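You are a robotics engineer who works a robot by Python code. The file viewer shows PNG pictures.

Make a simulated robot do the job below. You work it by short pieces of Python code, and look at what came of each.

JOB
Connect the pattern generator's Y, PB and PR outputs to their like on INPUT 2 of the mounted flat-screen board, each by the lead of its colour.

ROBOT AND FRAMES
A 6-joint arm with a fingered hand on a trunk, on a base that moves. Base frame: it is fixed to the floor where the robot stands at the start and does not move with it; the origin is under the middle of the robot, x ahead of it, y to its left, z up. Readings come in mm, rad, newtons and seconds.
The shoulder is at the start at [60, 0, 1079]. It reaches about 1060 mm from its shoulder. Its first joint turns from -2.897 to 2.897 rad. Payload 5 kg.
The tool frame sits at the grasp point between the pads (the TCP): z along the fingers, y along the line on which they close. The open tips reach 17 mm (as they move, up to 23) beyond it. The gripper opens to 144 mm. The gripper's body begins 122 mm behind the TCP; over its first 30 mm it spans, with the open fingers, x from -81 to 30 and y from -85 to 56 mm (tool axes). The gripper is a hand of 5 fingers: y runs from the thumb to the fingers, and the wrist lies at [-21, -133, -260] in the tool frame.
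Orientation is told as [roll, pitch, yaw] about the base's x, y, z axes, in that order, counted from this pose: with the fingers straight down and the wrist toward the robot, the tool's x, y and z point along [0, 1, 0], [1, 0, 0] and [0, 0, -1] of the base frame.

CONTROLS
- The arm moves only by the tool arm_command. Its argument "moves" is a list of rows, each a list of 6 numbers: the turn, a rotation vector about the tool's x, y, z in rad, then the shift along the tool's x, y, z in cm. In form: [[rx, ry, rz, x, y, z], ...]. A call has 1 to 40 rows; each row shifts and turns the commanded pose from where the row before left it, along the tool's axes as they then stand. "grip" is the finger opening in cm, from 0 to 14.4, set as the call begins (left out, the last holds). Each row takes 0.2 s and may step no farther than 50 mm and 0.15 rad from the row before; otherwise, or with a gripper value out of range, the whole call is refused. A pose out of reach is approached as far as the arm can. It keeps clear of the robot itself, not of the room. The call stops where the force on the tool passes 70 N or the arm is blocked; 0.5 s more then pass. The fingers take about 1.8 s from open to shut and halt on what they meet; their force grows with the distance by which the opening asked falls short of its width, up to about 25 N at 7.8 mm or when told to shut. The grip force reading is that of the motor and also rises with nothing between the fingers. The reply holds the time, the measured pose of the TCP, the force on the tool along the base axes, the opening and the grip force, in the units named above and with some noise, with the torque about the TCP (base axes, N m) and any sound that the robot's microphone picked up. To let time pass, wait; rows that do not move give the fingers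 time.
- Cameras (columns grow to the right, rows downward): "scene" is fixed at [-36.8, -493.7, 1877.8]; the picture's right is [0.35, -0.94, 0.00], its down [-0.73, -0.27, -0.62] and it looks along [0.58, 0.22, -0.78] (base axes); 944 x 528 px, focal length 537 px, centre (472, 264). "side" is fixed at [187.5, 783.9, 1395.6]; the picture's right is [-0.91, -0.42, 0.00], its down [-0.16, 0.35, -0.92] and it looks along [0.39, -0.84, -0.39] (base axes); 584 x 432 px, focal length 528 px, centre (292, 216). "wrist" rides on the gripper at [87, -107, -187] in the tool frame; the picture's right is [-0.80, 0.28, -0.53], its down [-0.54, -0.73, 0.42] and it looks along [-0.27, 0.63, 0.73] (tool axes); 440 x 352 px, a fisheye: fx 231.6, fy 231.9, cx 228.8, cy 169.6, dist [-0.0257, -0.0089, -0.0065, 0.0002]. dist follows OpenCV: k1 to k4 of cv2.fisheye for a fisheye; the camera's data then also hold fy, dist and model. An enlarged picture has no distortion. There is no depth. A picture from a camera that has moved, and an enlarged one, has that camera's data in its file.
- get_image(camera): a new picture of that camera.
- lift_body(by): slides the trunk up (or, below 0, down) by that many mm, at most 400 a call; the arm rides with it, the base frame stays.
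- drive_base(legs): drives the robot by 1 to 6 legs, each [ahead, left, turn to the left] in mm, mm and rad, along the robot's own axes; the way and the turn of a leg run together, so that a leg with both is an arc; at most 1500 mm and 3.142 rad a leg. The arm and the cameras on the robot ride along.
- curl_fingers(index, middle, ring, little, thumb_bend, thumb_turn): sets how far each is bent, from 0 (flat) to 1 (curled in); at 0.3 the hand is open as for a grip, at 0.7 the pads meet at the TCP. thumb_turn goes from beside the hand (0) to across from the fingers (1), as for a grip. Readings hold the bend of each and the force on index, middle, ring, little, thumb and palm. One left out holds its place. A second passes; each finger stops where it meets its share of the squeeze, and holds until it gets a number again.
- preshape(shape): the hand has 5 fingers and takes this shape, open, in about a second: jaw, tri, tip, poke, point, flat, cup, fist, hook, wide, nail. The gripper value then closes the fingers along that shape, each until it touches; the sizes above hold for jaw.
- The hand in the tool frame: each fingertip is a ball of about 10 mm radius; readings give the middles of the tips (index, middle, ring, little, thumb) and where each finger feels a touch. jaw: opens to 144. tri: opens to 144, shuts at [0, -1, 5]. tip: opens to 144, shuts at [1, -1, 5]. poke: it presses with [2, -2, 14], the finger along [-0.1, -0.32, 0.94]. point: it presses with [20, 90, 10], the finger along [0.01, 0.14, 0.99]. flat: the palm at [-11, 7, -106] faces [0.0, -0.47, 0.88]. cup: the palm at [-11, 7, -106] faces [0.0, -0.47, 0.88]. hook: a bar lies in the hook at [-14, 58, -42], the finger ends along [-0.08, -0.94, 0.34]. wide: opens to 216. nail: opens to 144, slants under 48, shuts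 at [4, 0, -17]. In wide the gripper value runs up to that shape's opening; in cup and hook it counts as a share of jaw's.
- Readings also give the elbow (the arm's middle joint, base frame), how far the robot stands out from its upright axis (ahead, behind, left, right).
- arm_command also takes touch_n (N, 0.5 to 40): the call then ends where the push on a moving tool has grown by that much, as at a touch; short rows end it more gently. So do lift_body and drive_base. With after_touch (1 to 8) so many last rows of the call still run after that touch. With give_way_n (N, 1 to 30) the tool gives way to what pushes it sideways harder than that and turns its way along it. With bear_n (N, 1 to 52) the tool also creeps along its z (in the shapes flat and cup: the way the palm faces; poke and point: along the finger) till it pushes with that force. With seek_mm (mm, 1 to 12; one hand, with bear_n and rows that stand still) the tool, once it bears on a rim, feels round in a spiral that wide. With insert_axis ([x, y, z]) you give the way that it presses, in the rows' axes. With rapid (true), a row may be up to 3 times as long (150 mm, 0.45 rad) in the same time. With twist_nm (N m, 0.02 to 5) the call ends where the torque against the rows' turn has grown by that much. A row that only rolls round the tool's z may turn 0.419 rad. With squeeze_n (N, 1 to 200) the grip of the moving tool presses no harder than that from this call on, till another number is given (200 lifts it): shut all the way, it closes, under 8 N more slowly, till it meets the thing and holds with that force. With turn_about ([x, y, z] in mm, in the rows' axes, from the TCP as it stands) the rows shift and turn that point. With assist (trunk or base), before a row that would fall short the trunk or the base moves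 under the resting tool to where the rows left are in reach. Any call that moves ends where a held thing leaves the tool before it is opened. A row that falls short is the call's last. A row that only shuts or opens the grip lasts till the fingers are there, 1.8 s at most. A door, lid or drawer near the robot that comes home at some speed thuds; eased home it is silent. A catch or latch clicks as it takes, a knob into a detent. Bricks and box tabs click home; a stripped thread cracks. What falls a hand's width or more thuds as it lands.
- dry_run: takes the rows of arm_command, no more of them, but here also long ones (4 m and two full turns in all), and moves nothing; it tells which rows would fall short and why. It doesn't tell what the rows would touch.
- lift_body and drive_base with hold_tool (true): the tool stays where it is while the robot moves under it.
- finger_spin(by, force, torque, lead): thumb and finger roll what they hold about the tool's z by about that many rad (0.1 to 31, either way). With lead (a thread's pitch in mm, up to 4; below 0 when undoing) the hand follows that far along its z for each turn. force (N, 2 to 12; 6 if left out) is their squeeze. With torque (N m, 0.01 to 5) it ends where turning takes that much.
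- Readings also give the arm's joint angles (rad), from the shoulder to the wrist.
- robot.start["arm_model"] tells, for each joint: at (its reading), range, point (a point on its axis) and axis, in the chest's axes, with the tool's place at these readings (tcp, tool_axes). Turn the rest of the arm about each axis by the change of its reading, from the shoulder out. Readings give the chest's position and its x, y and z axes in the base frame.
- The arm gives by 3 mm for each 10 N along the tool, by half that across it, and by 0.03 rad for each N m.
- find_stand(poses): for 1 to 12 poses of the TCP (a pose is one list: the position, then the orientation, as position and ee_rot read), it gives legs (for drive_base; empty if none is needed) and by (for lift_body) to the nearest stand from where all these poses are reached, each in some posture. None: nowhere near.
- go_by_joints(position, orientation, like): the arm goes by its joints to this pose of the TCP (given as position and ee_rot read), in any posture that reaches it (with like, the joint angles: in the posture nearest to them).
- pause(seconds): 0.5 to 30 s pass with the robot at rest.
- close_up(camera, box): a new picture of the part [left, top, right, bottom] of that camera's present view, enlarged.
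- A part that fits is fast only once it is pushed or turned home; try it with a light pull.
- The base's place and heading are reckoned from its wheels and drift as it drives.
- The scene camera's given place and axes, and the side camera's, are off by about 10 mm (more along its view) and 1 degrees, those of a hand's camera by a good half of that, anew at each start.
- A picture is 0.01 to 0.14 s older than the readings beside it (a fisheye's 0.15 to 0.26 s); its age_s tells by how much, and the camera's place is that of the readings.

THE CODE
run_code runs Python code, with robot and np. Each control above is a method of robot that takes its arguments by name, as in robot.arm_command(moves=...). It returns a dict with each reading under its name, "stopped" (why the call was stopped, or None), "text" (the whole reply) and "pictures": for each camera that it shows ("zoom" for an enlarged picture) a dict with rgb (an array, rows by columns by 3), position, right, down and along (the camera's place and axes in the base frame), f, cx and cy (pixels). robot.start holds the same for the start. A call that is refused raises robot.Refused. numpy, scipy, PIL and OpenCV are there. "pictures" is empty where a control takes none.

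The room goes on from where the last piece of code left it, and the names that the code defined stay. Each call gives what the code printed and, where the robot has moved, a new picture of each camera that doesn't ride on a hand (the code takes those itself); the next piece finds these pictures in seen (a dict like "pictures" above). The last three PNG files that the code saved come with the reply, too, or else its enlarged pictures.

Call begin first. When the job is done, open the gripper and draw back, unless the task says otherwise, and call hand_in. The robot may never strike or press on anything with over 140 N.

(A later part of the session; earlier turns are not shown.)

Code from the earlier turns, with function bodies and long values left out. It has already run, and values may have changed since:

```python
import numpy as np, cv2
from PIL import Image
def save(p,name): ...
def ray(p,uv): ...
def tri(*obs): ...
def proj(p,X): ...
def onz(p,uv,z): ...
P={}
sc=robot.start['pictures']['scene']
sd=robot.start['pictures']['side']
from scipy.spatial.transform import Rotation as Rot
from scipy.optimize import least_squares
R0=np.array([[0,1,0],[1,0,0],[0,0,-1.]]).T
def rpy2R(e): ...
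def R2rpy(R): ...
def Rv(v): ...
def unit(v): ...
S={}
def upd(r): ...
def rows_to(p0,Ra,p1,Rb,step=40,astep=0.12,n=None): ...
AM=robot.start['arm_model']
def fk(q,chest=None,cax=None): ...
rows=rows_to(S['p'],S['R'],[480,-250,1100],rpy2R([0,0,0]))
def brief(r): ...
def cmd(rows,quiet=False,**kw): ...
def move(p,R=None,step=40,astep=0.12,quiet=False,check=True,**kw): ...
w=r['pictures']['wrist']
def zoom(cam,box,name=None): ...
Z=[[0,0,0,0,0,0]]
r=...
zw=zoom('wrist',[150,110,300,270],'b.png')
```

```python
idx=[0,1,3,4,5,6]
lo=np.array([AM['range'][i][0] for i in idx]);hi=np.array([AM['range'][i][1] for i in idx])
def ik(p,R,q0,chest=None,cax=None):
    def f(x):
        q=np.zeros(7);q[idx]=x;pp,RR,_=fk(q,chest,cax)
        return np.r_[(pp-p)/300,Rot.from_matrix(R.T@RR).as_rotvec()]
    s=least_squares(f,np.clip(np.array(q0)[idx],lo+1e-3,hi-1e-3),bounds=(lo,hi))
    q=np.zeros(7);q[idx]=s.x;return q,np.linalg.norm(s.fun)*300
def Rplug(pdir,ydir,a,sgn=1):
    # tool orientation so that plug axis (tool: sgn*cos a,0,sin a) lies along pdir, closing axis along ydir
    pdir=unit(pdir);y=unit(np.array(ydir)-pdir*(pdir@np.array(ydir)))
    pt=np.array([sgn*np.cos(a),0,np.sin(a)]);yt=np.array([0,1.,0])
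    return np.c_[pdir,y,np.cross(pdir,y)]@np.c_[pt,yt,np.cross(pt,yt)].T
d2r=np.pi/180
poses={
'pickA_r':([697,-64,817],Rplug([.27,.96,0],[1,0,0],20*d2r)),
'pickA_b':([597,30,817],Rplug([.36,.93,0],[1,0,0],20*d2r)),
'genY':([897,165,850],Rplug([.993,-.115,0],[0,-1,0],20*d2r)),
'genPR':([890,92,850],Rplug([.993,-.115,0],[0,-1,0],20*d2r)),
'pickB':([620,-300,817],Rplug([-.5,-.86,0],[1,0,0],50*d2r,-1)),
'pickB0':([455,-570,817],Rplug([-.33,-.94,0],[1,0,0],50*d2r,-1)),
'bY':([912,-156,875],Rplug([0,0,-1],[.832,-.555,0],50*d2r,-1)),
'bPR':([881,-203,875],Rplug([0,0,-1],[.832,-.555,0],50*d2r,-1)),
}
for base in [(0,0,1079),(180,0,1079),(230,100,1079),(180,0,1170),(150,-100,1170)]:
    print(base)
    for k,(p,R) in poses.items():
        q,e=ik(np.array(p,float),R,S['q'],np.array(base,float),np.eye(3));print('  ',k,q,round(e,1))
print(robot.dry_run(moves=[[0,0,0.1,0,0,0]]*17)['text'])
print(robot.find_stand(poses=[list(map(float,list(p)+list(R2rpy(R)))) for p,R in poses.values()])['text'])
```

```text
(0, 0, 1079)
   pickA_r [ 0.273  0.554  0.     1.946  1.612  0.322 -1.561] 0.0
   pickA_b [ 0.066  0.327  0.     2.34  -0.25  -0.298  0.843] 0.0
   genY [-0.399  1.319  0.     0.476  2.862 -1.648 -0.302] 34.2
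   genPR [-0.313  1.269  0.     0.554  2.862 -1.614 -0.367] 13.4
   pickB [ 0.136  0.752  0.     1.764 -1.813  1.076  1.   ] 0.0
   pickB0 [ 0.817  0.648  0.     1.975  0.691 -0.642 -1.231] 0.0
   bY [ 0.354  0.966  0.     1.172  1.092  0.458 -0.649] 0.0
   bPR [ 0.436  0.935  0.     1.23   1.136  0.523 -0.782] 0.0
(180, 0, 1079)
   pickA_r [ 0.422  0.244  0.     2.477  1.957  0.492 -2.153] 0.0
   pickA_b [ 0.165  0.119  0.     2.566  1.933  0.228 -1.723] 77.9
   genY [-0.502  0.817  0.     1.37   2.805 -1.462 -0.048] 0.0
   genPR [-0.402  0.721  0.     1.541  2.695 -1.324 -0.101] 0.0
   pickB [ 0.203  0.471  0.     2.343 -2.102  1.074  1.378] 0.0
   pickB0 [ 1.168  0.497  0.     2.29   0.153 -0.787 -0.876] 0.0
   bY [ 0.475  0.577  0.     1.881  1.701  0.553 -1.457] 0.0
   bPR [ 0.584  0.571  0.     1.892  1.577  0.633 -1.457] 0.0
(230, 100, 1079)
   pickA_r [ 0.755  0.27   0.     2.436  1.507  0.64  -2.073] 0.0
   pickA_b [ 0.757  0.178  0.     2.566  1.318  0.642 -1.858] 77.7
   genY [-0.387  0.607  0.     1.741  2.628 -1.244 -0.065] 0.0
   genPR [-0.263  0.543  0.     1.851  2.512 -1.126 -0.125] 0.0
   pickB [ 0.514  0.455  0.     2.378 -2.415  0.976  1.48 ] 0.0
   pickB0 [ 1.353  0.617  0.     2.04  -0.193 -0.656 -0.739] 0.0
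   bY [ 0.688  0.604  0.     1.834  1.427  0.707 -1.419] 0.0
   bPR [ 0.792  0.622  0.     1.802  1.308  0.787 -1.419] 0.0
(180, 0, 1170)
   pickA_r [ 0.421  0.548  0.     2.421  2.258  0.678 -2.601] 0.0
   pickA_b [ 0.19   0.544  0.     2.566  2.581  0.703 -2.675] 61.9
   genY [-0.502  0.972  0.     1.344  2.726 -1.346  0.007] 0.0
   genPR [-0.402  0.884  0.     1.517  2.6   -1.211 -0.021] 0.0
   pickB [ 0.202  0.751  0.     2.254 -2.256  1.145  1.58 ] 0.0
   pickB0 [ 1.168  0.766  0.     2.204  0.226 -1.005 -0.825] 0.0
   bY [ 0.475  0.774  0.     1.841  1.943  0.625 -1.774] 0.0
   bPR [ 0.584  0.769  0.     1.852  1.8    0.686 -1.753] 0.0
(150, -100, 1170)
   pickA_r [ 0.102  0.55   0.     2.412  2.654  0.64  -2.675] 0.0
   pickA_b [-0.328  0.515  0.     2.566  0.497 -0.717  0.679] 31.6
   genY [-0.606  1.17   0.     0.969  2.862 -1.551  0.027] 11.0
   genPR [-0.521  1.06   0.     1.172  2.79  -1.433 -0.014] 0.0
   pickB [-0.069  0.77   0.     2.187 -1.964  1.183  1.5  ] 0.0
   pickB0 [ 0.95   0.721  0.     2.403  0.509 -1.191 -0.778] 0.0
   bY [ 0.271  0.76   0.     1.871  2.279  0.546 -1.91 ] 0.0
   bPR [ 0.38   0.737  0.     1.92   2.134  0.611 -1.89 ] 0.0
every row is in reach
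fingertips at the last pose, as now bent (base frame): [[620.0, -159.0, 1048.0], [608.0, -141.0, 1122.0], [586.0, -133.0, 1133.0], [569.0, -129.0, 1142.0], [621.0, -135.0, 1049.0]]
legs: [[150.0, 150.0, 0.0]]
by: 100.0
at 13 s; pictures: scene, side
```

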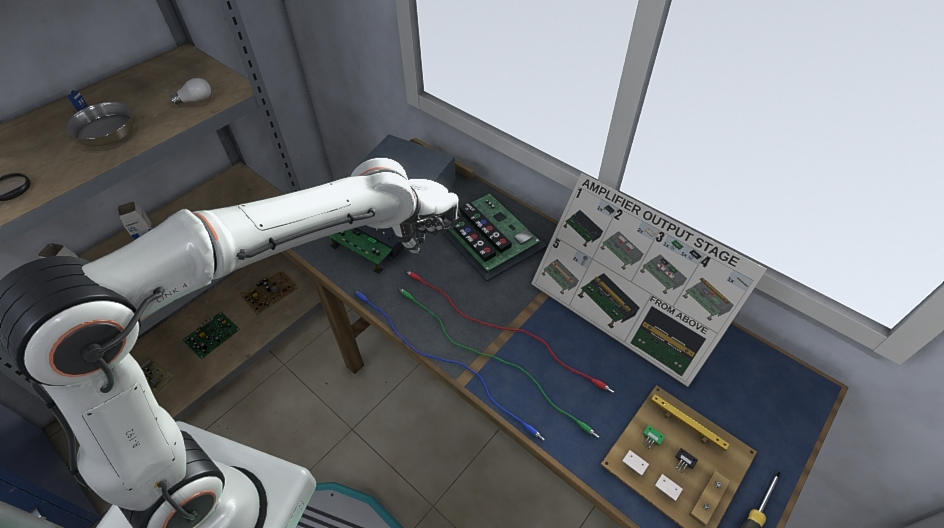

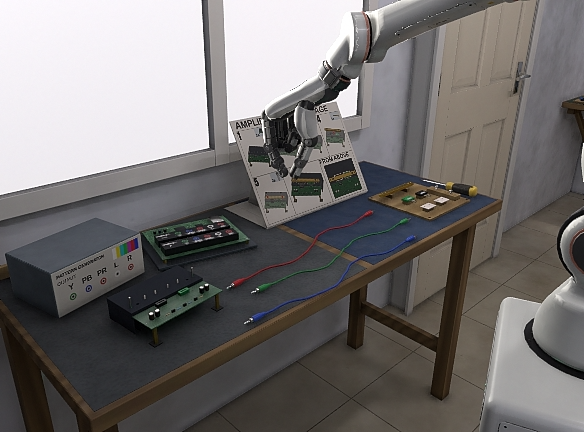

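```python
def wrap(a): return (a+np.pi)%(2*np.pi)-np.pi
def ikfree(p,R,q0,chest=None,cax=None):
    def f(x):
        q=np.zeros(7);q[idx]=x;pp,RR,_=fk(q,chest,cax)
        return np.r_[(pp-p)/300,Rot.from_matrix(R.T@RR).as_rotvec()]
    s=least_squares(f,np.array(q0)[idx],method='lm')
    q=np.zeros(7);q[idx]=s.x;return q,np.linalg.norm(s.fun)*300
def flip(q):
    q=q.copy();q[4]=wrap(q[4]+np.pi);q[5]=-q[5];q[6]=wrap(q[6]+np.pi);return q
gd=unit([.993,-.115,0])
for base in [(180,0,1079),(230,150,1079),(230,250,1079),(200,200,1170),(200,200,950)]:
    print(base)
    for a in [0,15,30]:
      for roll in [-15,0,15]:
        y=Rv(gd*roll*d2r)@np.array([-.115,-.993,0])
        q,e=ikfree(np.array([897,165,850.]),Rplug(gd,y,a*d2r),[-.4,.6,0,1.7,-.5,1.2,3],np.array(base,float),np.eye(3))
        print('  a',a,'roll',roll,np.round(q,2),np.round(flip(q)[4:],2),round(e,1))
```

```text
(180, 0, 1079)
  a 0 roll -15 [-0.5   1.24  0.    0.64 -1.56  2.29  1.38] [ 1.58 -2.29 -1.76] 0.0
  a 0 roll 0 [-0.43  1.02  0.    0.95 -1.14  1.89  1.63] [ 2.   -1.89 -1.51] 0.0
  a 0 roll 15 [-0.34  0.86  0.    1.16 -0.82  1.56  1.69] [ 2.33 -1.56 -1.45] 0.0
  a 15 roll -15 [-0.55  1.02  0.    1.09 -1.43  1.87  1.95] [ 1.71 -1.87 -1.19] 0.0
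  a 15 roll 0 [-0.48  0.85  0.    1.28 -1.14  1.54  2.1 ] [ 2.   -1.54 -1.04] 0.0
  a 15 roll 15 [-0.39  0.72  0.    1.45 -0.86  1.23  2.14] [ 2.28 -1.23 -1.  ] 0.0
  a 30 roll -15 [-0.6   0.92  0.    1.36 -1.52  1.66  2.39] [ 1.63 -1.66 -0.75] 0.0
  a 30 roll 0 [-0.54  0.77  0.    1.51 -1.29  1.35  2.55] [ 1.85 -1.35 -0.59] 0.0
  a 30 roll 15 [-0.46  0.65  0.    1.66 -1.08  1.03  2.65] [ 2.06 -1.03 -0.49] 0.0
(230, 150, 1079)
  a 0 roll -15 [-0.33  0.85  0.    1.37 -1.34  1.78  1.78] [ 1.8  -1.78 -1.36] 0.0
  a 0 roll 0 [-0.24  0.72  0.    1.48 -1.07  1.51  1.78] [ 2.07 -1.51 -1.36] 0.0
  a 0 roll 15 [-0.13  0.63  0.    1.56 -0.78  1.28  1.68] [ 2.36 -1.28 -1.46] 0.0
  a 15 roll -15 [-0.38  0.73  0.    1.63 -1.41  1.52  2.21] [ 1.74 -1.52 -0.93] 0.0
  a 15 roll 0 [-0.29  0.6   0.    1.73 -1.16  1.23  2.23] [ 1.98 -1.23 -0.91] 0.0
  a 15 roll 15 [-0.17  0.5   0.    1.81 -0.87  0.97  2.14] [ 2.27 -0.97 -1.01] 0.0
  a 30 roll -15 [-0.42  0.67  0.    1.84 -1.59  1.39  2.65] [ 1.55 -1.39 -0.49] 0.0
  a 30 roll 0 [-0.33  0.54  0.    1.93 -1.4   1.08  2.73] [ 1.74 -1.08 -0.41] 0.0
  a 30 roll 15 [-0.22  0.44  0.    2.01 -1.19  0.77  2.74] [ 1.96 -0.77 -0.4 ] 0.0
(230, 250, 1079)
  a 0 roll -15 [-0.18  0.79  0.    1.48 -1.36  1.61  1.81] [ 1.78 -1.61 -1.33] 0.0
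  a 0 roll 0 [-0.08  0.68  0.    1.55 -1.09  1.38  1.74] [ 2.05 -1.38 -1.4 ] 0.0
  a 0 roll 15 [ 0.04  0.62  0.    1.58 -0.78  1.2   1.57] [ 2.36 -1.2  -1.57] 0.0
  a 15 roll -15 [-0.21  0.67  0.    1.74 -1.46  1.36  2.26] [ 1.68 -1.36 -0.89] 0.0
  a 15 roll 0 [-0.11  0.55  0.    1.8  -1.2   1.09  2.2 ] [ 1.94 -1.09 -0.94] 0.0
  a 15 roll 15 [ 0.02  0.49  0.    1.84 -0.86  0.86  2.02] [ 2.28 -0.86 -1.12] 0.0
  a 30 roll -15 [-0.23  0.61  0.    1.95 -1.7   1.24  2.73] [ 1.44 -1.24 -0.42] 0.0
  a 30 roll 0 [-0.13  0.5   0.    2.01 -1.51  0.93  2.76] [ 1.64 -0.93 -0.38] 0.0
  a 30 roll 15 [-0.01  0.42  0.    2.05 -1.23  0.62  2.68] [ 1.92 -0.62 -0.46] 0.0
(200, 200, 1170)
  a 0 roll -15 [-0.25  1.05  0.    1.25 -1.34  1.63  1.86] [ 1.8  -1.63 -1.28] 0.0
  a 0 roll 0 [-0.16  0.92  0.    1.38 -1.07  1.36  1.85] [ 2.07 -1.36 -1.29] 0.0
  a 0 roll 15 [-0.04  0.84  0.    1.46 -0.77  1.13  1.71] [ 2.37 -1.13 -1.43] 0.0
  a 15 roll -15 [-0.28  0.93  0.    1.53 -1.45  1.38  2.33] [ 1.7  -1.38 -0.81] 0.0
  a 15 roll 0 [-0.19  0.8   0.    1.64 -1.22  1.08  2.34] [ 1.93 -1.08 -0.8 ] 0.0
  a 15 roll 15 [-0.07  0.72  0.    1.72 -0.92  0.8   2.22] [ 2.22 -0.8  -0.92] 0.0
  a 30 roll -15 [-0.31  0.89  0.    1.74 -1.69  1.27  2.8 ] [ 1.46 -1.27 -0.34] 0.0
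  a 30 roll 0 [-0.22  0.77  0.    1.84 -1.54  0.95  2.91] [ 1.6  -0.95 -0.23] 0.0
  a 30 roll 15 [-0.11  0.68  0.    1.92 -1.38  0.62  2.95] [ 1.76 -0.62 -0.19] 0.0
(200, 200, 950)
  a 0 roll -15 [-0.25  0.72  0.    1.24 -1.46  1.94  1.47] [ 1.68 -1.94 -1.67] 0.0
  a 0 roll 0 [-0.16  0.62  0.    1.29 -1.16  1.74  1.46] [ 1.98 -1.74 -1.68] 0.0
  a 0 roll 15 [-0.04  0.56  0.    1.33 -0.86  1.59  1.37] [ 2.28 -1.59 -1.77] 0.0
  a 15 roll -15 [-0.28  0.56  0.    1.55 -1.44  1.63  1.91] [ 1.7  -1.63 -1.23] 0.0
  a 15 roll 0 [-0.19  0.46  0.    1.59 -1.16  1.41  1.89] [ 1.99 -1.41 -1.25] 0.0
  a 15 roll 15 [-0.07  0.39  0.    1.63 -0.84  1.22  1.77] [ 2.31 -1.22 -1.37] 0.0
  a 30 roll -15 [-0.31  0.46  0.    1.79 -1.57  1.42  2.35] [ 1.57 -1.42 -0.79] 0.0
  a 30 roll 0 [-0.22  0.35  0.    1.83 -1.3   1.17  2.35] [ 1.84 -1.17 -0.79] 0.0
  a 30 roll 15 [-0.11  0.27  0.    1.87 -0.98  0.93  2.26] [ 2.16 -0.93 -0.88] 0.0
at 13 s; pictures: none, as the robot has not moved
```

```python
for z in [0,200,400]:
    print(z,onz(sc,(316,308),z),onz(sc,(130,422),z))
for z in [600,700,800]:
    print(z,onz(sc,(299,212),z),onz(sc,(40,388),z))
poses['genY']=([897,165,850],Rplug(gd,[0,-1,0],20*d2r))
for base in [(110,140,1079),(110,140,1000),(110,140,1170),(100,80,1079)]:
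    print(base)
    for k,(p,R) in poses.items():
        seed={'g':[-.4,.6,0,1.7,-1,1.2,2.2]}.get(k[0],[.4,.5,0,1.9,1.,.7,-1.])
        q,e=ikfree(np.array(p,float),R,seed,np.array(base,float),np.eye(3));print('  ',k,np.round(wrap(q),2),round(e,1))
```

```text
0 [911.217 558.151   0.   ] [243.516 932.238   0.   ]
200 [810.246 446.121 200.   ] [213.66  780.365 200.   ]
400 [709.275 334.091 400.   ] [183.804 628.492 400.   ]
600 [919.842 471.118 600.   ] [145.308 758.284 600.   ]
700 [844.975 395.612 700.   ] [131.056 660.304 700.   ]
800 [770.109 320.106 800.   ] [116.805 562.325 800.   ]
(110, 140, 1079)
   pickA_r [ 0.64  0.48  0.    2.07  1.37  0.57 -1.75] 0.0
   pickA_b [ 0.56  0.21  0.    2.53  1.93  0.52 -2.18] 0.0
   genY [-0.26  0.85  0.    1.31 -1.19  1.31  2.13] 0.0
   genPR [-0.15  0.79  0.    1.41 -1.2   1.19  2.15] 0.0
   pickB [ 0.46  0.64  0.    1.99  1.45 -0.89 -1.43] 0.0
   pickB0 [ 1.15  0.75  0.    1.78  0.08 -0.48 -0.95] 0.0
   bY [ 0.62  0.88  0.    1.34  1.15  0.67 -1.  ] 0.0
   bPR [ 0.7   0.89  0.    1.32  1.09  0.76 -1.04] 0.0
(110, 140, 1000)
   pickA_r [ 0.64  0.32  0.    2.06  1.05  0.61 -1.41] 0.0
   pickA_b [ 0.56 -0.03  0.    2.52  1.37  0.46 -1.54] 0.0
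   genY [-0.26  0.75  0.    1.28 -1.19  1.42  1.99] 0.0
   genPR [-0.15  0.68  0.    1.38 -1.18  1.3   1.99] 0.0
   pickB [ 0.46  0.46  0.    2.01 -1.98  0.84  1.03] 0.0
   pickB0 [ 1.15  0.59  0.    1.8   0.02 -0.32 -0.97] 0.0
   bY [ 0.62  0.76  0.    1.33  0.96  0.72 -0.81] 0.0
   bPR [ 0.7   0.77  0.    1.31  0.92  0.81 -0.87] 0.0
(110, 140, 1170)
   pickA_r [ 0.64  0.7   0.    2.03  1.68  0.59 -2.12] 0.0
   pickA_b [ 0.56  0.53  0.    2.47  2.23  0.71 -2.64] 0.0
   genY [-0.26  1.    0.    1.28 -1.21  1.21  2.28] 0.0
   genPR [-0.15  0.95  0.    1.39 -1.24  1.09  2.3 ] 0.0
   pickB [ 0.46  0.86  0.    1.91  1.34 -0.96 -1.22] 0.0
   pickB0 [ 1.15  0.95  0.    1.7   0.13 -0.63 -0.92] 0.0
   bY [ 0.62  1.04  0.    1.3   1.34  0.65 -1.21] 0.0
   bPR [ 0.7   1.05  0.    1.27  1.25  0.73 -1.23] 0.0
(100, 80, 1079)
   pickA_r [ 0.51  0.44  0.    2.15  1.56  0.49 -1.81] 0.0
   pickA_b [ 0.37  0.18  0.    2.58  2.25  0.46 -2.31] 0.0
   genY [-0.34  0.93  0.    1.16 -1.19  1.43  2.09] 0.0
   genPR [-0.24  0.85  0.    1.31 -1.19  1.29  2.13] 0.0
   pickB [ 0.34  0.62  0.    2.04 -2.07  0.97  1.23] 0.0
   pickB0 [ 1.08  0.66  0.    1.95  0.24 -0.58 -1.  ] 0.0
   bY [ 0.53  0.81  0.    1.45  1.29  0.58 -1.05] 0.0
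   bPR [ 0.62  0.81  0.    1.46  1.23  0.66 -1.1 ] 0.0
at 13 s; pictures: none, as the robot has not moved
```

```python
r=upd(robot.drive_base(legs=[[100,140,0]])); print(r['text'])
r=upd(robot.pause(seconds=1)); brief(r)
w=robot.get_image(camera='wrist')['pictures']['wrist']; save(w,'a.png')
```

```text
time_s: 15.2
position: [719.0, -9.6, 1050.8]
ee_rot: [-0.001, 0.001, -0.002]
wrist_force: [0.4, 0.1, 0.2]
torque: [0.01, 0.0, -0.01]
finger_gap: 13.9
grip_force: 0.1
shape: tip
bend: [0.66, 0.93, 0.95, 0.96, 0.66, 1.0]
finger forces: [0.0, 0.1, 0.1, 0.0, 0.0, 0.0]
fingertips: [[1.0, 16.0, 5.1], [-11.8, -5.3, -66.2], [-34.5, -9.5, -78.8], [-51.4, -12.8, -88.5], [-0.5, -17.8, 4.0]]
joint angles: [0.379, 0.068, 0.0, 1.885, 0.213, 0.714, -0.822]
elbow: [214.6, 117.7, 1429.4]
trunk travel left (down, up): [-488.0, 102.0]
robot x, y, heading: [98.3, 140.3, -0.003]
stands out: [680.0, 319.0, 319.0, 319.0]
chest position: [99.3, 139.9, 1078.2]
chest axes: [[1.0, -0.0022, -0.0009], [0.0022, 1.0, 0.0], [0.0009, 0.0, 1.0]]
t 16.2 stop None p [ 718.9   -9.6 1050.9] rpy [-0.001  0.001 -0.002] F [-0.5  0.4  0.5] T [ 0.    0.   -0.02] gap 13.9 gf 0.1 ff [0.1, 0.0, 0.1, 0.1, 0.0, 0.0]
at 16 s; pictures: scene, side, a.png
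```

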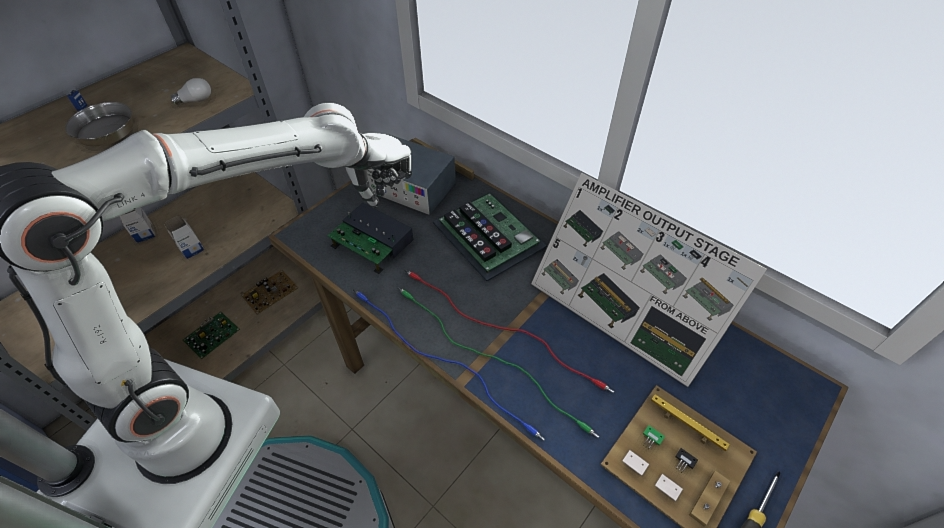

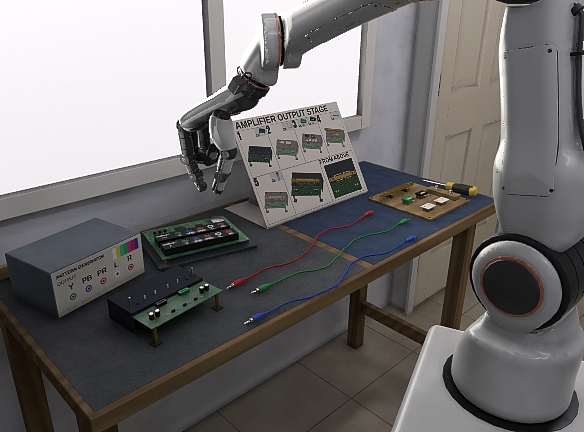

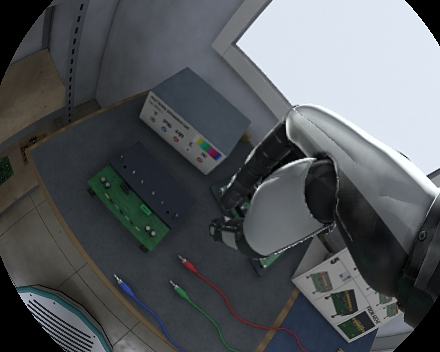

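```python
r=robot.get_image(camera='wrist'); w=r['pictures']['wrist']
def camR(p): return np.c_[p['right'],p['down'],p['along']]
WC_R=S['R'].T@camR(w); WC_t=S['R'].T@(w['position']-S['p']); print(WC_R,WC_t)
WK=dict(f=w['f'],fy=w['fy'],cx=w['cx'],cy=w['cy'],dist=np.array(w['dist']))
CAL={'wrist':np.zeros(6),'scene':np.zeros(6),'side':np.zeros(6)}
def true_cam(cam,pos,Rc,cal=None):
    d=(cal or CAL)[cam]
    if cam=='wrist': return pos+Rc@d[3:],Rc@Rv(d[:3])
    return pos+d[3:],Rv(d[:3])@Rc
def box_for(cam,X,half_mm):
    X=np.array(X,float)
    if cam=='wrist':
        o,Rc=true_cam(cam,S['p']+S['R']@WC_t,S['R']@WC_R)
        v=Rc.T@(X-o);rr=np.hypot(v[0],v[1]);th=np.arctan2(rr,v[2]);k=WK['dist']
        td=th*(1+k[0]*th**2+k[1]*th**4+k[2]*th**6+k[3]*th**8)
        u=np.array([WK['cx']+WK['f']*td*v[0]/rr,WK['cy']+WK['fy']*td*v[1]/rr]);h=max(WK['f']*half_mm/np.linalg.norm(v),25);W,H=440,352;hx=hy=h
    else:
        p={'scene':sc,'side':sd}[cam];o,Rc=true_cam(cam,p['position'],camR(p));v=Rc.T@(X-o)
        u=np.array([p['cx'],p['cy']])+p['f']*v[:2]/v[2];H,W=p['rgb'].shape[:2];hy=max(p['f']*half_mm/v[2],20);hx=hy*W/H
    if not(0<u[0]<W and 0<u[1]<H): return None
    u=np.clip(u,[hx,hy],[W-hx,H-hy])
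    return [u[0]-hx,u[1]-hy,u[0]+hx,u[1]+hy]
def zat(cam,X,half_mm,name=None):
    b=box_for(cam,X,half_mm)
    if b is None: return None
    z=zoom(cam,b,name);z['cam']=cam;z['tp']=S['p'].copy();z['tR']=S['R'].copy();return z
def tile(imgs,name,cols=None,scale=1):
    imgs=[i['rgb'] if isinstance(i,dict) else i for i in imgs if i is not None]
    if scale!=1: imgs=[cv2.resize(i,None,fx=scale,fy=scale,interpolation=cv2.INTER_CUBIC) for i in imgs]
    cols=cols or len(imgs);H=max(i.shape[0] for i in imgs);W=max(i.shape[1] for i in imgs);rows=-(-len(imgs)//cols)
    out=np.zeros((rows*H,cols*W,3),np.uint8)
    for k,i in enumerate(imgs): out[k//cols*H:k//cols*H+i.shape[0],k%cols*W:k%cols*W+i.shape[1]]=i
    Image.fromarray(out).save(name)
move([790,90,960],rpy2R([0,0,0]))
a=zat('wrist',P['gPB'],60);b=zat('wrist',P['gL'],60)
tile([a,b],'a.png',scale=1.5)
print({k:v for k,v in a.items() if k!='rgb'})
w=robot.get_image(camera='wrist')['pictures']['wrist']; save(w,'b.png');print(camR(w))
```

```text
[[-0.797 -0.542 -0.267]
 [ 0.283 -0.725  0.627]
 [-0.534  0.424  0.731]] [  87.495 -109.762 -186.278]
t 17.4 stop None p [789.2  89.8 960.7] rpy [-0.002  0.003 -0.004] F [0.  0.5 0.1] T [ 0.    0.05 -0.02] gap 13.9 gf 0.0 ff [0.0, 0.1, 0.1, 0.1, 0.0, 0.0]
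{'position': array([ 682.9,  178. , 1147. ]), 'right': array([ 0.282, -0.796,  0.535]), 'down': array([-0.728, -0.541, -0.421]), 'along': array([ 0.624, -0.271, -0.733]), 'f': 1375.3, 'cx': 417.4, 'cy': 287.1, 'age_s': 0.172, 'cam': 'wrist', 'tp': array([789.2,  89.8, 960.7]), 'tR': array([[ 0.004,  1.   , -0.003],
       [ 1.   , -0.004, -0.002],
       [-0.002, -0.003, -1.   ]])}
[[ 0.282 -0.728  0.624]
 [-0.796 -0.541 -0.271]
 [ 0.535 -0.421 -0.733]]
at 17 s; pictures: scene, side, a.png, b.png
```

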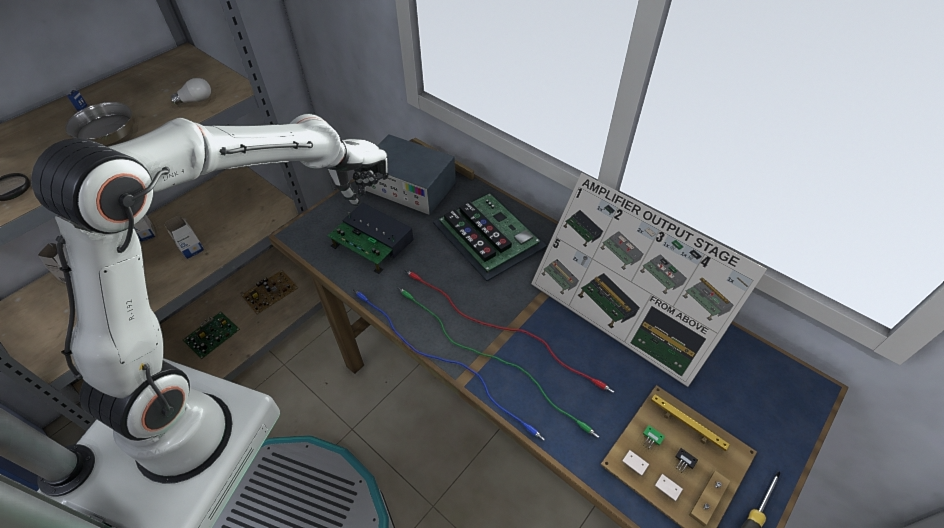

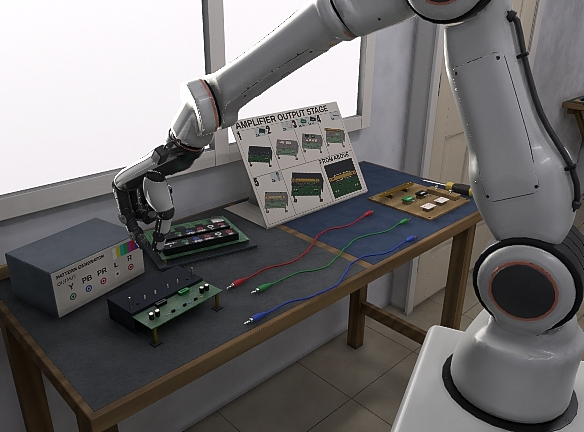

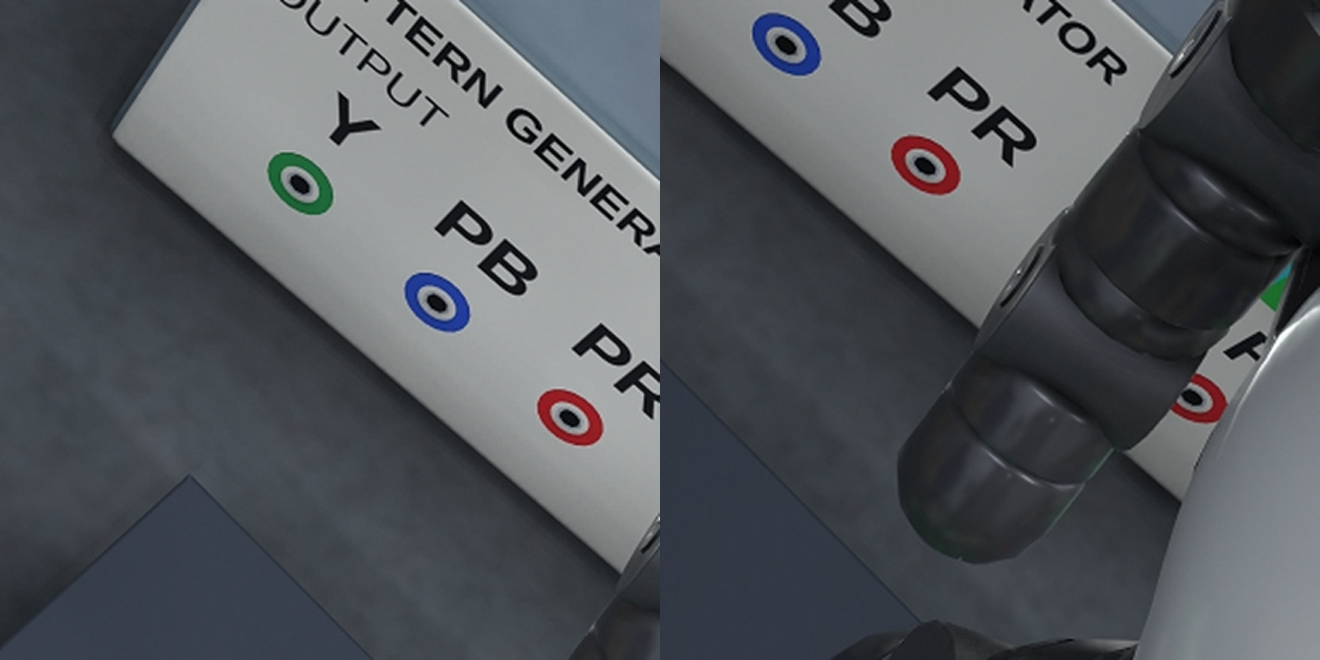

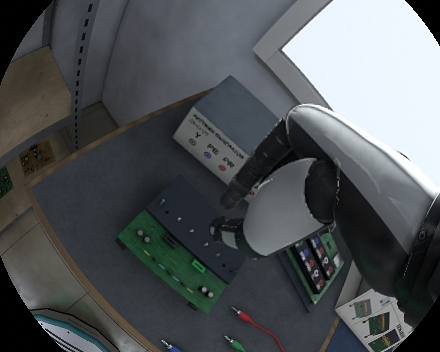

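```python
for i in range(5):
    r=upd(robot.pause(seconds=0.5))
    g=robot.get_image(camera='wrist');w=g['pictures']['wrist']
    print(S['p'],np.array(r['ee_rot']),w['position'],S['R'].T@(w['position']-S['p']),Rot.from_matrix(WC_R.T@S['R'].T@camR(w)).as_rotvec()*1000,r['chest position'],fk(S['q'])[0])
print(g.keys(),g['text'],r['ee_rot'],list(w['right']))
```

```text
[790.1  90.4 960.8] [0. 0. 0.] [ 681.5  176.7 1147.5] [  86.3 -108.6 -186.7] [-2.048  0.594 -0.123] [99.5, 140.1, 1078.2] [790.246  90.804 958.601]
[790.2  90.3 960.9] [0. 0. 0.] [ 681.5  176.6 1147.6] [  86.3 -108.7 -186.7] [-1.808  0.671  0.284] [99.6, 140.1, 1078.2] [790.341  90.735 958.601]
[790.2  90.3 961. ] [0. 0. 0.] [ 681.5  176.6 1147.6] [  86.3 -108.7 -186.6] [-1.785  0.671  0.35 ] [99.6, 140.1, 1078.2] [790.341  90.735 958.601]
[790.2  90.3 960.9] [0. 0. 0.] [ 681.5  176.6 1147.6] [  86.3 -108.7 -186.7] [-1.821  0.635  0.345] [99.6, 140.1, 1078.2] [790.341  90.735 958.601]
[790.2  90.3 960.9] [0. 0. 0.] [ 681.5  176.6 1147.6] [  86.3 -108.7 -186.7] [-1.821  0.671  0.323] [99.6, 140.1, 1078.2] [790.341  90.735 958.601]
dict_keys(['stopped', 'text', 'taken', 'pictures']) taken [0.0, 0.0, 0.0] [np.float64(0.2823), np.float64(-0.7969), np.float64(0.5341)]
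at 20 s; pictures: scene, side
```

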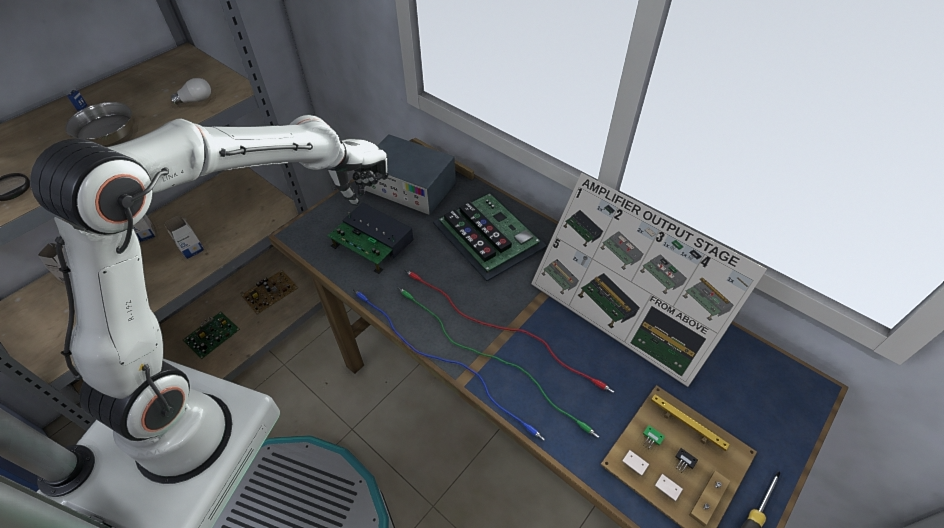

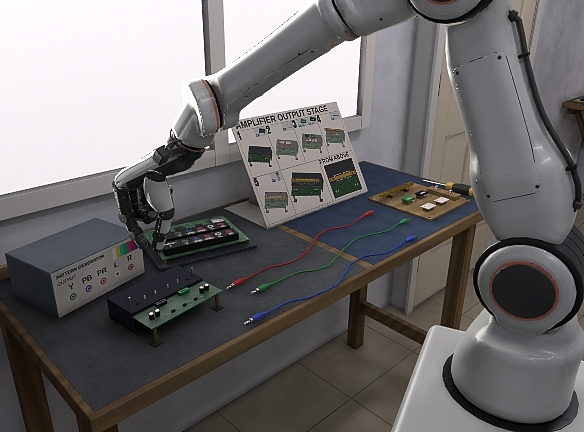

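```python
HS=np.array([[1,16,5,10],[3,26,-15,12],[6,40,-42,13],[10,45,-95,18],[0,-17,4,10],[0,-27,-15,13],[3,-42,-55,19],[5,-40,-110,27],
[-16,32,-33,12],[-14,4,-40,12],[-39,30,-40,12],[-37,2,-48,12],[-62,24,-52,12],[-55,-3,-60,12],[-20,10,-130,45],[-20,-40,-165,45],[-62,25,-105,22],[87,-107,-187,25],[-21,-90,-205,50],[-21,-133,-260,68]],float)
HN='itip idip ipip imcp ttip tip_ tmcp tcmc mpip mdip rpip rdip lpip ldip palm1 palm2 lmcp cam wr1 wr2'.split()
def mkbox(c0,e1,e2,e3):
    E=np.array([e1,e2,e3],float);L=np.linalg.norm(E,axis=1);return (np.array(c0,float)+E.sum(0)/2,E/L[:,None],L/2)
OB={'table':mkbox([690,345,765],[-470,-1290,0],[520,-190,0],[0,0,40]),
'gen':mkbox([930,197,805],[-25,-215,0],[143,-17,0],[0,0,104]),
'amp':mkbox([670,20,805],[30,175,0],[135,-23,0],[0,0,72]),
'board':mkbox([870,-45,805],[-130,-195,0],[165,-110,0],[0,0,45]),
'poster':mkbox([772,-352,805],[-151,-398,0],[139,-50,270],[15,-5,-8]),
'wall':mkbox([1330,600,0],[-700,-1900,0],[94,-35,0],[0,0,2500])}
def dbox(b,X):
    v=np.abs((X-b[0])@b[1].T)-b[2];return np.linalg.norm(np.maximum(v,0),axis=-1)+np.minimum(v.max(-1),0)
def clear(p,R,skip=()):
    X=p+HS[:,:3]@R.T;out=[]
    for n,b in OB.items():
        if n in skip: continue
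        d=dbox(b,X)-HS[:,3];i=d.argmin();out.append((round(float(d[i]),1),n,HN[i]))
    return sorted(out)
def pathcheck(p1,R1,p0=None,Ra=None,q=None,n=12):
    p0=S['p'] if p0 is None else p0;Ra=S['R'] if Ra is None else Ra;q=S['q'] if q is None else q
    rv=Rot.from_matrix(Ra.T@R1).as_rotvec();best=(1e9,);qs=[]
    for t in np.linspace(0,1,n+1):
        p=p0+(np.array(p1)-p0)*t;R=Ra@Rv(rv*t);best=min(best,clear(p,R)[0]);q,e=ikfree(p,R,q);qs.append(q)
    qs=np.array(qs)
    return best,np.round(q,2),'min|q6|',round(float(np.abs(qs[:,5]).min()),2),'inlim',bool(((qs[:,idx]>lo)&(qs[:,idx]<hi)).all()),round(e,1)
def settle(t=0.8):
    return upd(robot.pause(seconds=t))
def go(p,R=None,minc=15,**kw):
    R=S['R'] if R is None else R
    c=pathcheck(np.array(p,float),R)
    if c[0][0]<minc: print(c);raise Exception('too close')
    r=move(p,R,quiet=True,**kw);settle();brief(S['r']);return r
DATA=[]
def grab(tag,targets):
    for k in targets:
        z=zat('wrist',P[k],60)
        if z is not None: z['tag']=tag;z['tgt']=k;z['q']=S['q'].copy();DATA.append(z)
grab(0,['gPB'])
cand=[([760,0,950],[0,0,0]),([800,-130,950],[0,0,0]),([860,-250,930],[0,0,0]),([780,-150,950],[-.3,0,.5]),([800,-30,960],[0,-.25,.6]),([790,120,960],[0,-.2,-.6]),([800,150,950],[0,-.3,-1.2]),([820,130,930],[0,-.3,-1.68])]
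p0,Ra,q=S['p'],S['R'],S['q']
for p,e in cand:
    c=pathcheck(np.array(p,float),rpy2R(e),p0,Ra,q);print(p,e,c);p0,Ra,q=np.array(p,float),rpy2R(e),c[1]
```

```text
[760, 0, 950] [0, 0, 0] ((58.0, 'amp', 'itip'), array([ 0.33,  0.27,  0.  ,  1.9 ,  0.41,  0.47, -0.88]), 'min|q6|', 0.43, 'inlim', True, np.float64(0.0))
[800, -130, 950] [0, 0, 0] ((58.0, 'amp', 'itip'), array([ 0.52,  0.5 ,  0.  ,  1.56,  0.41,  0.67, -1.11]), 'min|q6|', 0.47, 'inlim', True, np.float64(0.0))
[860, -250, 930] [0, 0, 0] ((55.7, 'poster', 'lmcp'), array([ 0.63,  0.88,  0.  ,  1.  ,  0.28,  0.92, -1.15]), 'min|q6|', 0.67, 'inlim', True, np.float64(0.0))
[780, -150, 950] [-0.3, 0, 0.5] ((55.7, 'poster', 'lmcp'), array([ 0.57,  0.46,  0.  ,  1.64,  0.61,  0.72, -1.92]), 'min|q6|', 0.72, 'inlim', True, np.float64(0.0))
[800, -30, 960] [0, -0.25, 0.6] ((74.1, 'amp', 'ttip'), array([ 0.54,  0.51,  0.  ,  1.63,  0.82,  1.07, -2.12]), 'min|q6|', 0.72, 'inlim', True, np.float64(0.0))
[790, 120, 960] [0, -0.2, -0.6] ((65.1, 'amp', 'ttip'), array([-0.14,  0.25,  0.  ,  1.99,  2.08, -0.65, -1.26]), 'min|q6|', 0.06, 'inlim', True, np.float64(0.0))
[800, 150, 950] [0, -0.3, -1.2] ((54.2, 'amp', 'ttip'), array([-0.34,  0.55,  0.  ,  1.62,  2.5 , -1.43, -0.67]), 'min|q6|', 0.65, 'inlim', True, np.float64(0.0))
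[820, 130, 930] [0, -0.3, -1.68] ((34.2, 'amp', 'ttip'), array([-0.29,  0.88,  0.  ,  1.11,  2.94, -1.97, -0.35]), 'min|q6|', 1.43, 'inlim', False, np.float64(0.0))
at 20 s; pictures: 056_zoom.png
```

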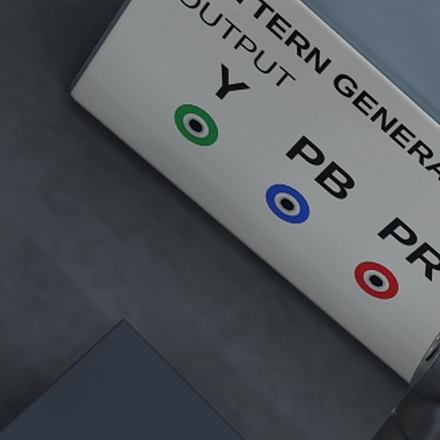

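```python
for i,(p,e) in enumerate(cand[:5]):
    go(p,rpy2R(e));grab(i+1,['gPB','2PB'])
    w=robot.get_image(camera='wrist')['pictures']['wrist'];print('   ',S['R'].T@(w['position']-S['p']),Rot.from_matrix(WC_R.T@S['R'].T@camR(w)).as_rotvec()*1000)
tile(DATA[1:],'a.png',cols=4,scale=.8)
print([(d['tag'],d['tgt']) for d in DATA])
cand2=[([780,-80,960],[0,.15,0]),([780,0,960],[0,.25,-.6]),([800,100,950],[.1,.2,-1.2]),([820,130,930],[.3,0,-1.68])]
p0,Ra,q=S['p'],S['R'],S['q']
for p,e in cand2:
    c=pathcheck(np.array(p,float),rpy2R(e),p0,Ra,q);print(p,e,c);p0,Ra,q=np.array(p,float),rpy2R(e),c[1]
```

```text
t 21.8 stop None p [757.8   0.4 950.7] rpy [ 0.001 -0.001  0.   ] F [-0.4  0.1 -0.4] T [ 0.    0.02 -0.01] gap 13.9 gf 0.1 ff [0.0, 0.0, 0.0, 0.0, 0.1, 0.1]
    [  87.386 -105.614 -186.118] [-5.071  0.636 -0.893]
t 24.4 stop None p [ 801.2 -129.8  949.9] rpy [ 0.003 -0.001  0.   ] F [-0.4  0.5  0.6] T [-0.01  0.    0.  ] gap 13.9 gf 0.0 ff [0.0, 0.0, 0.1, 0.1, 0.0, 0.0]
    [  87.158 -106.114 -185.846] [-3.405  2.285 -1.254]
t 26.5 stop None p [ 860.9 -251.2  928.1] rpy [-0.002  0.002 -0.001] F [-0.1 -0.7  0.5] T [0.01 0.   0.01] gap 13.9 gf 0.0 ff [0.1, 0.0, 0.0, 0.0, 0.0, 0.0]
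    [  87.02  -107.061 -186.961] [-1.017 -0.155 -2.405]
t 28.7 stop None p [ 779.3 -148.8  951.1] rpy [-0.3    0.     0.499] F [-0.2 -0.6 -0.1] T [-0.02 -0.02 -0.01] gap 13.9 gf 0.0 ff [0.0, 0.1, 0.1, 0.1, 0.0, 0.1]
    [  88.195 -106.234 -185.969] [ 0.572 -0.25  -2.677]
t 30.9 stop None p [799.5 -30.6 960.6] rpy [-0.002 -0.251  0.606] F [-0.5  0.7 -0.2] T [ 0.   -0.03  0.  ] gap 14.0 gf 0.1 ff [0.1, 0.0, 0.0, 0.1, 0.0, 0.1]
    [  87.137 -107.467 -187.744] [ 1.47  -0.343  1.055]
[(0, 'gPB'), (1, 'gPB'), (1, '2PB'), (2, 'gPB'), (2, '2PB'), (3, 'gPB'), (3, '2PB'), (4, 'gPB'), (4, '2PB'), (5, 'gPB'), (5, '2PB')]
[780, -80, 960] [0, 0.15, 0] ((74.8, 'amp', 'itip'), array([ 0.43,  0.46,  0.  ,  1.56,  0.11,  0.81, -0.84]), 'min|q6|', 0.78, 'inlim', True, np.float64(0.0))
[780, 0, 960] [0, 0.25, -0.6] ((64.5, 'amp', 'itip'), array([ 0.21,  0.42,  0.  ,  1.6 , -0.44,  0.89,  0.27]), 'min|q6|', 0.77, 'inlim', True, np.float64(0.0))
[800, 100, 950] [0.1, 0.2, -1.2] ((55.0, 'amp', 'itip'), array([-0.03,  0.43,  0.  ,  1.62, -0.79,  1.07,  1.26]), 'min|q6|', 0.89, 'inlim', True, np.float64(0.0))
[820, 130, 930] [0.3, 0, -1.68] ((38.5, 'amp', 'itip'), array([-0.23,  0.56,  0.  ,  1.56, -1.17,  1.34,  2.03]), 'min|q6|', 1.07, 'inlim', True, np.float64(0.0))
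at 31 s; pictures: scene, side, a.png
```

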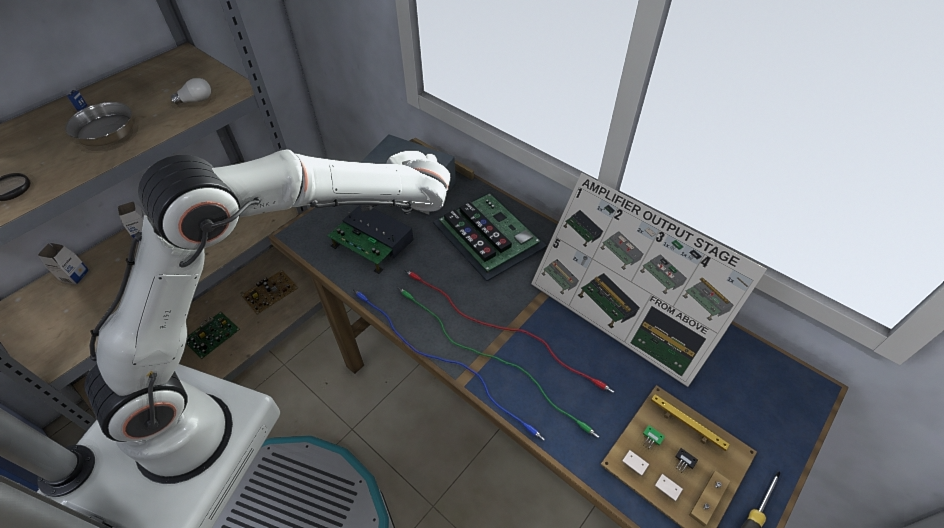

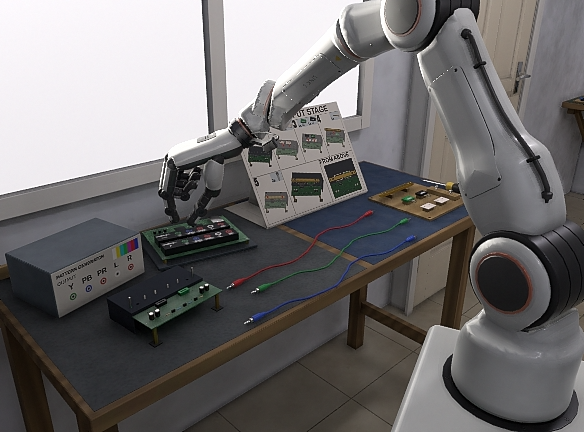

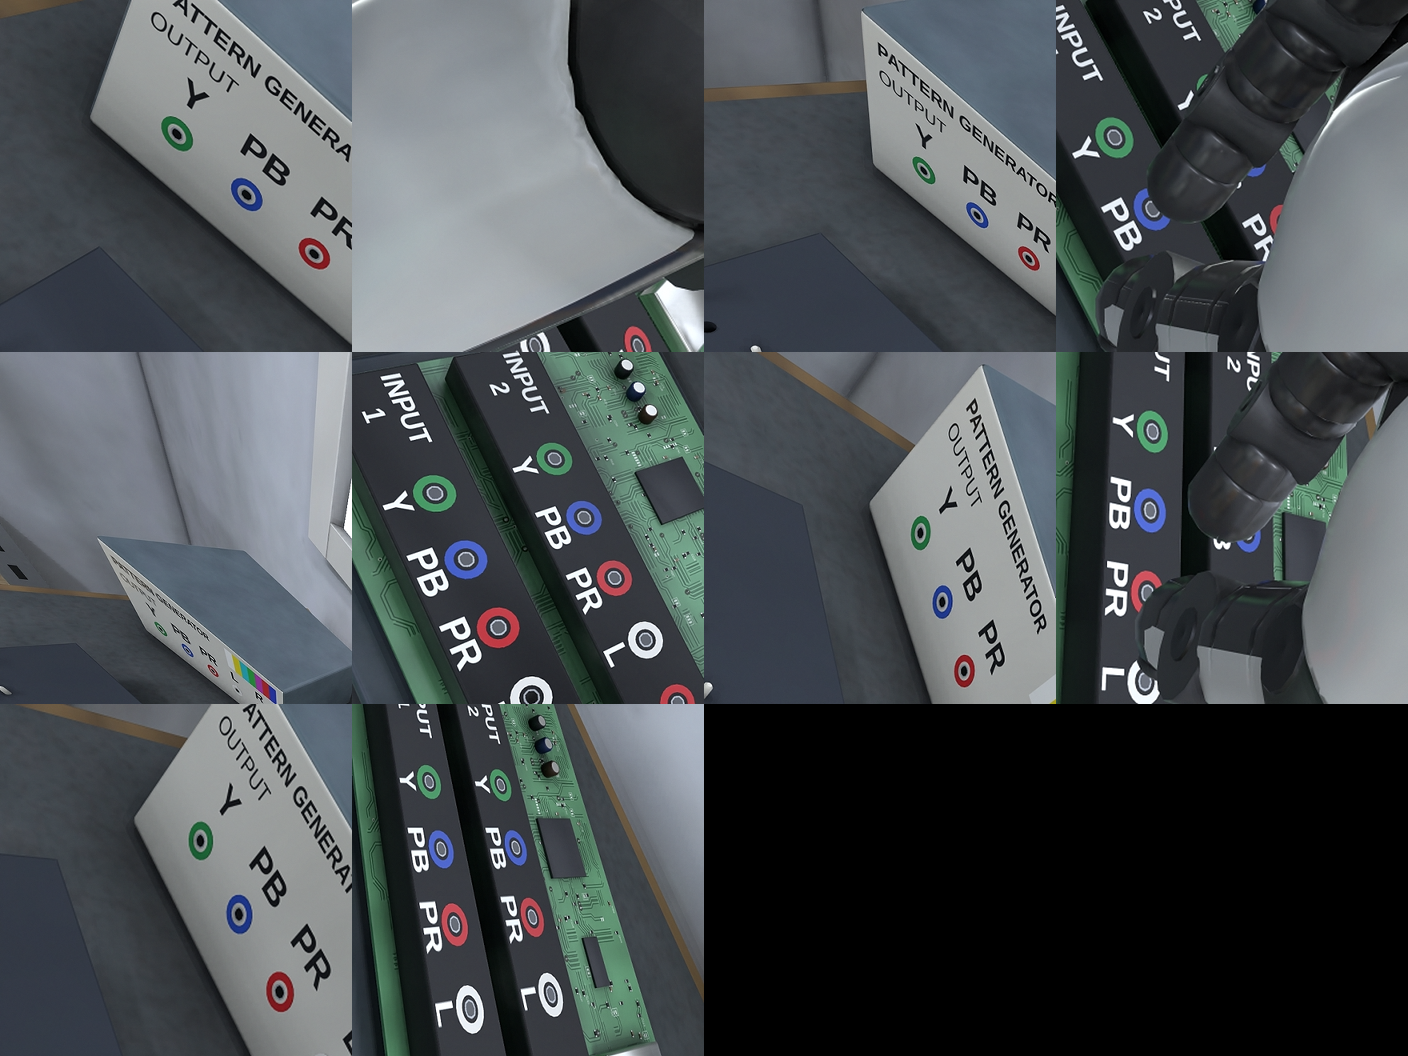

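```python
n0=len(DATA)
cand2=[([880,-260,960],[-.2,.3,-.3]),([830,-170,960],[0,.25,-.7]),([780,0,960],[0,.25,-.6]),([800,100,950],[.1,.2,-1.2]),([820,130,930],[.3,0,-1.68])]
for i,(p,e) in enumerate(cand2):
    go(p,rpy2R(e));grab(i+6,['gPB','2PB'] if i<2 else ['gPB'])
    w=robot.get_image(camera='wrist')['pictures']['wrist'];print('   ',S['R'].T@(w['position']-S['p']),Rot.from_matrix(WC_R.T@S['R'].T@camR(w)).as_rotvec()*1000)
tile(DATA[n0:],'a.png',cols=4,scale=.8)
print([(d['tag'],d['tgt']) for d in DATA])
```

```text
would fall short: row 9 (row 9: the arm is stretched; short by 15.0 mm and 0.07 rad; no clear posture reaches the last pose from here; it does with the base 100.0 mm ahead and 0.0 to the left; it does with the tool turned by [-0.07, -0.244, 0.052] rad about the base axes; with assist the robot looks for a place from which the rows are in reach)
fingertips at the last pose, as now bent (base frame): [[892.0, -265.0, 950.0], [894.0, -264.0, 1026.0], [888.0, -283.0, 1043.0], [885.0, -297.0, 1055.0], [861.0, -256.0, 961.0]]
Traceback (most recent call last):
  File "code17", line 5, in <module>
    go(p,rpy2R(e));grab(i+6,['gPB','2PB'] if i<2 else ['gPB'])
    ~~^^^^^^^^^^^^
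  File "code15", line 34, in go
    r=move(p,R,quiet=True,**kw);settle();brief(S['r']);return r
  File "code7", line 14, in move
    print(t);raise Exception('not reachable')
             ^^^^^^^^^^^^^^^^^^^^^^^^^^^^^^^^
Exception: not reachable
at 31 s; pictures: scene, side
```

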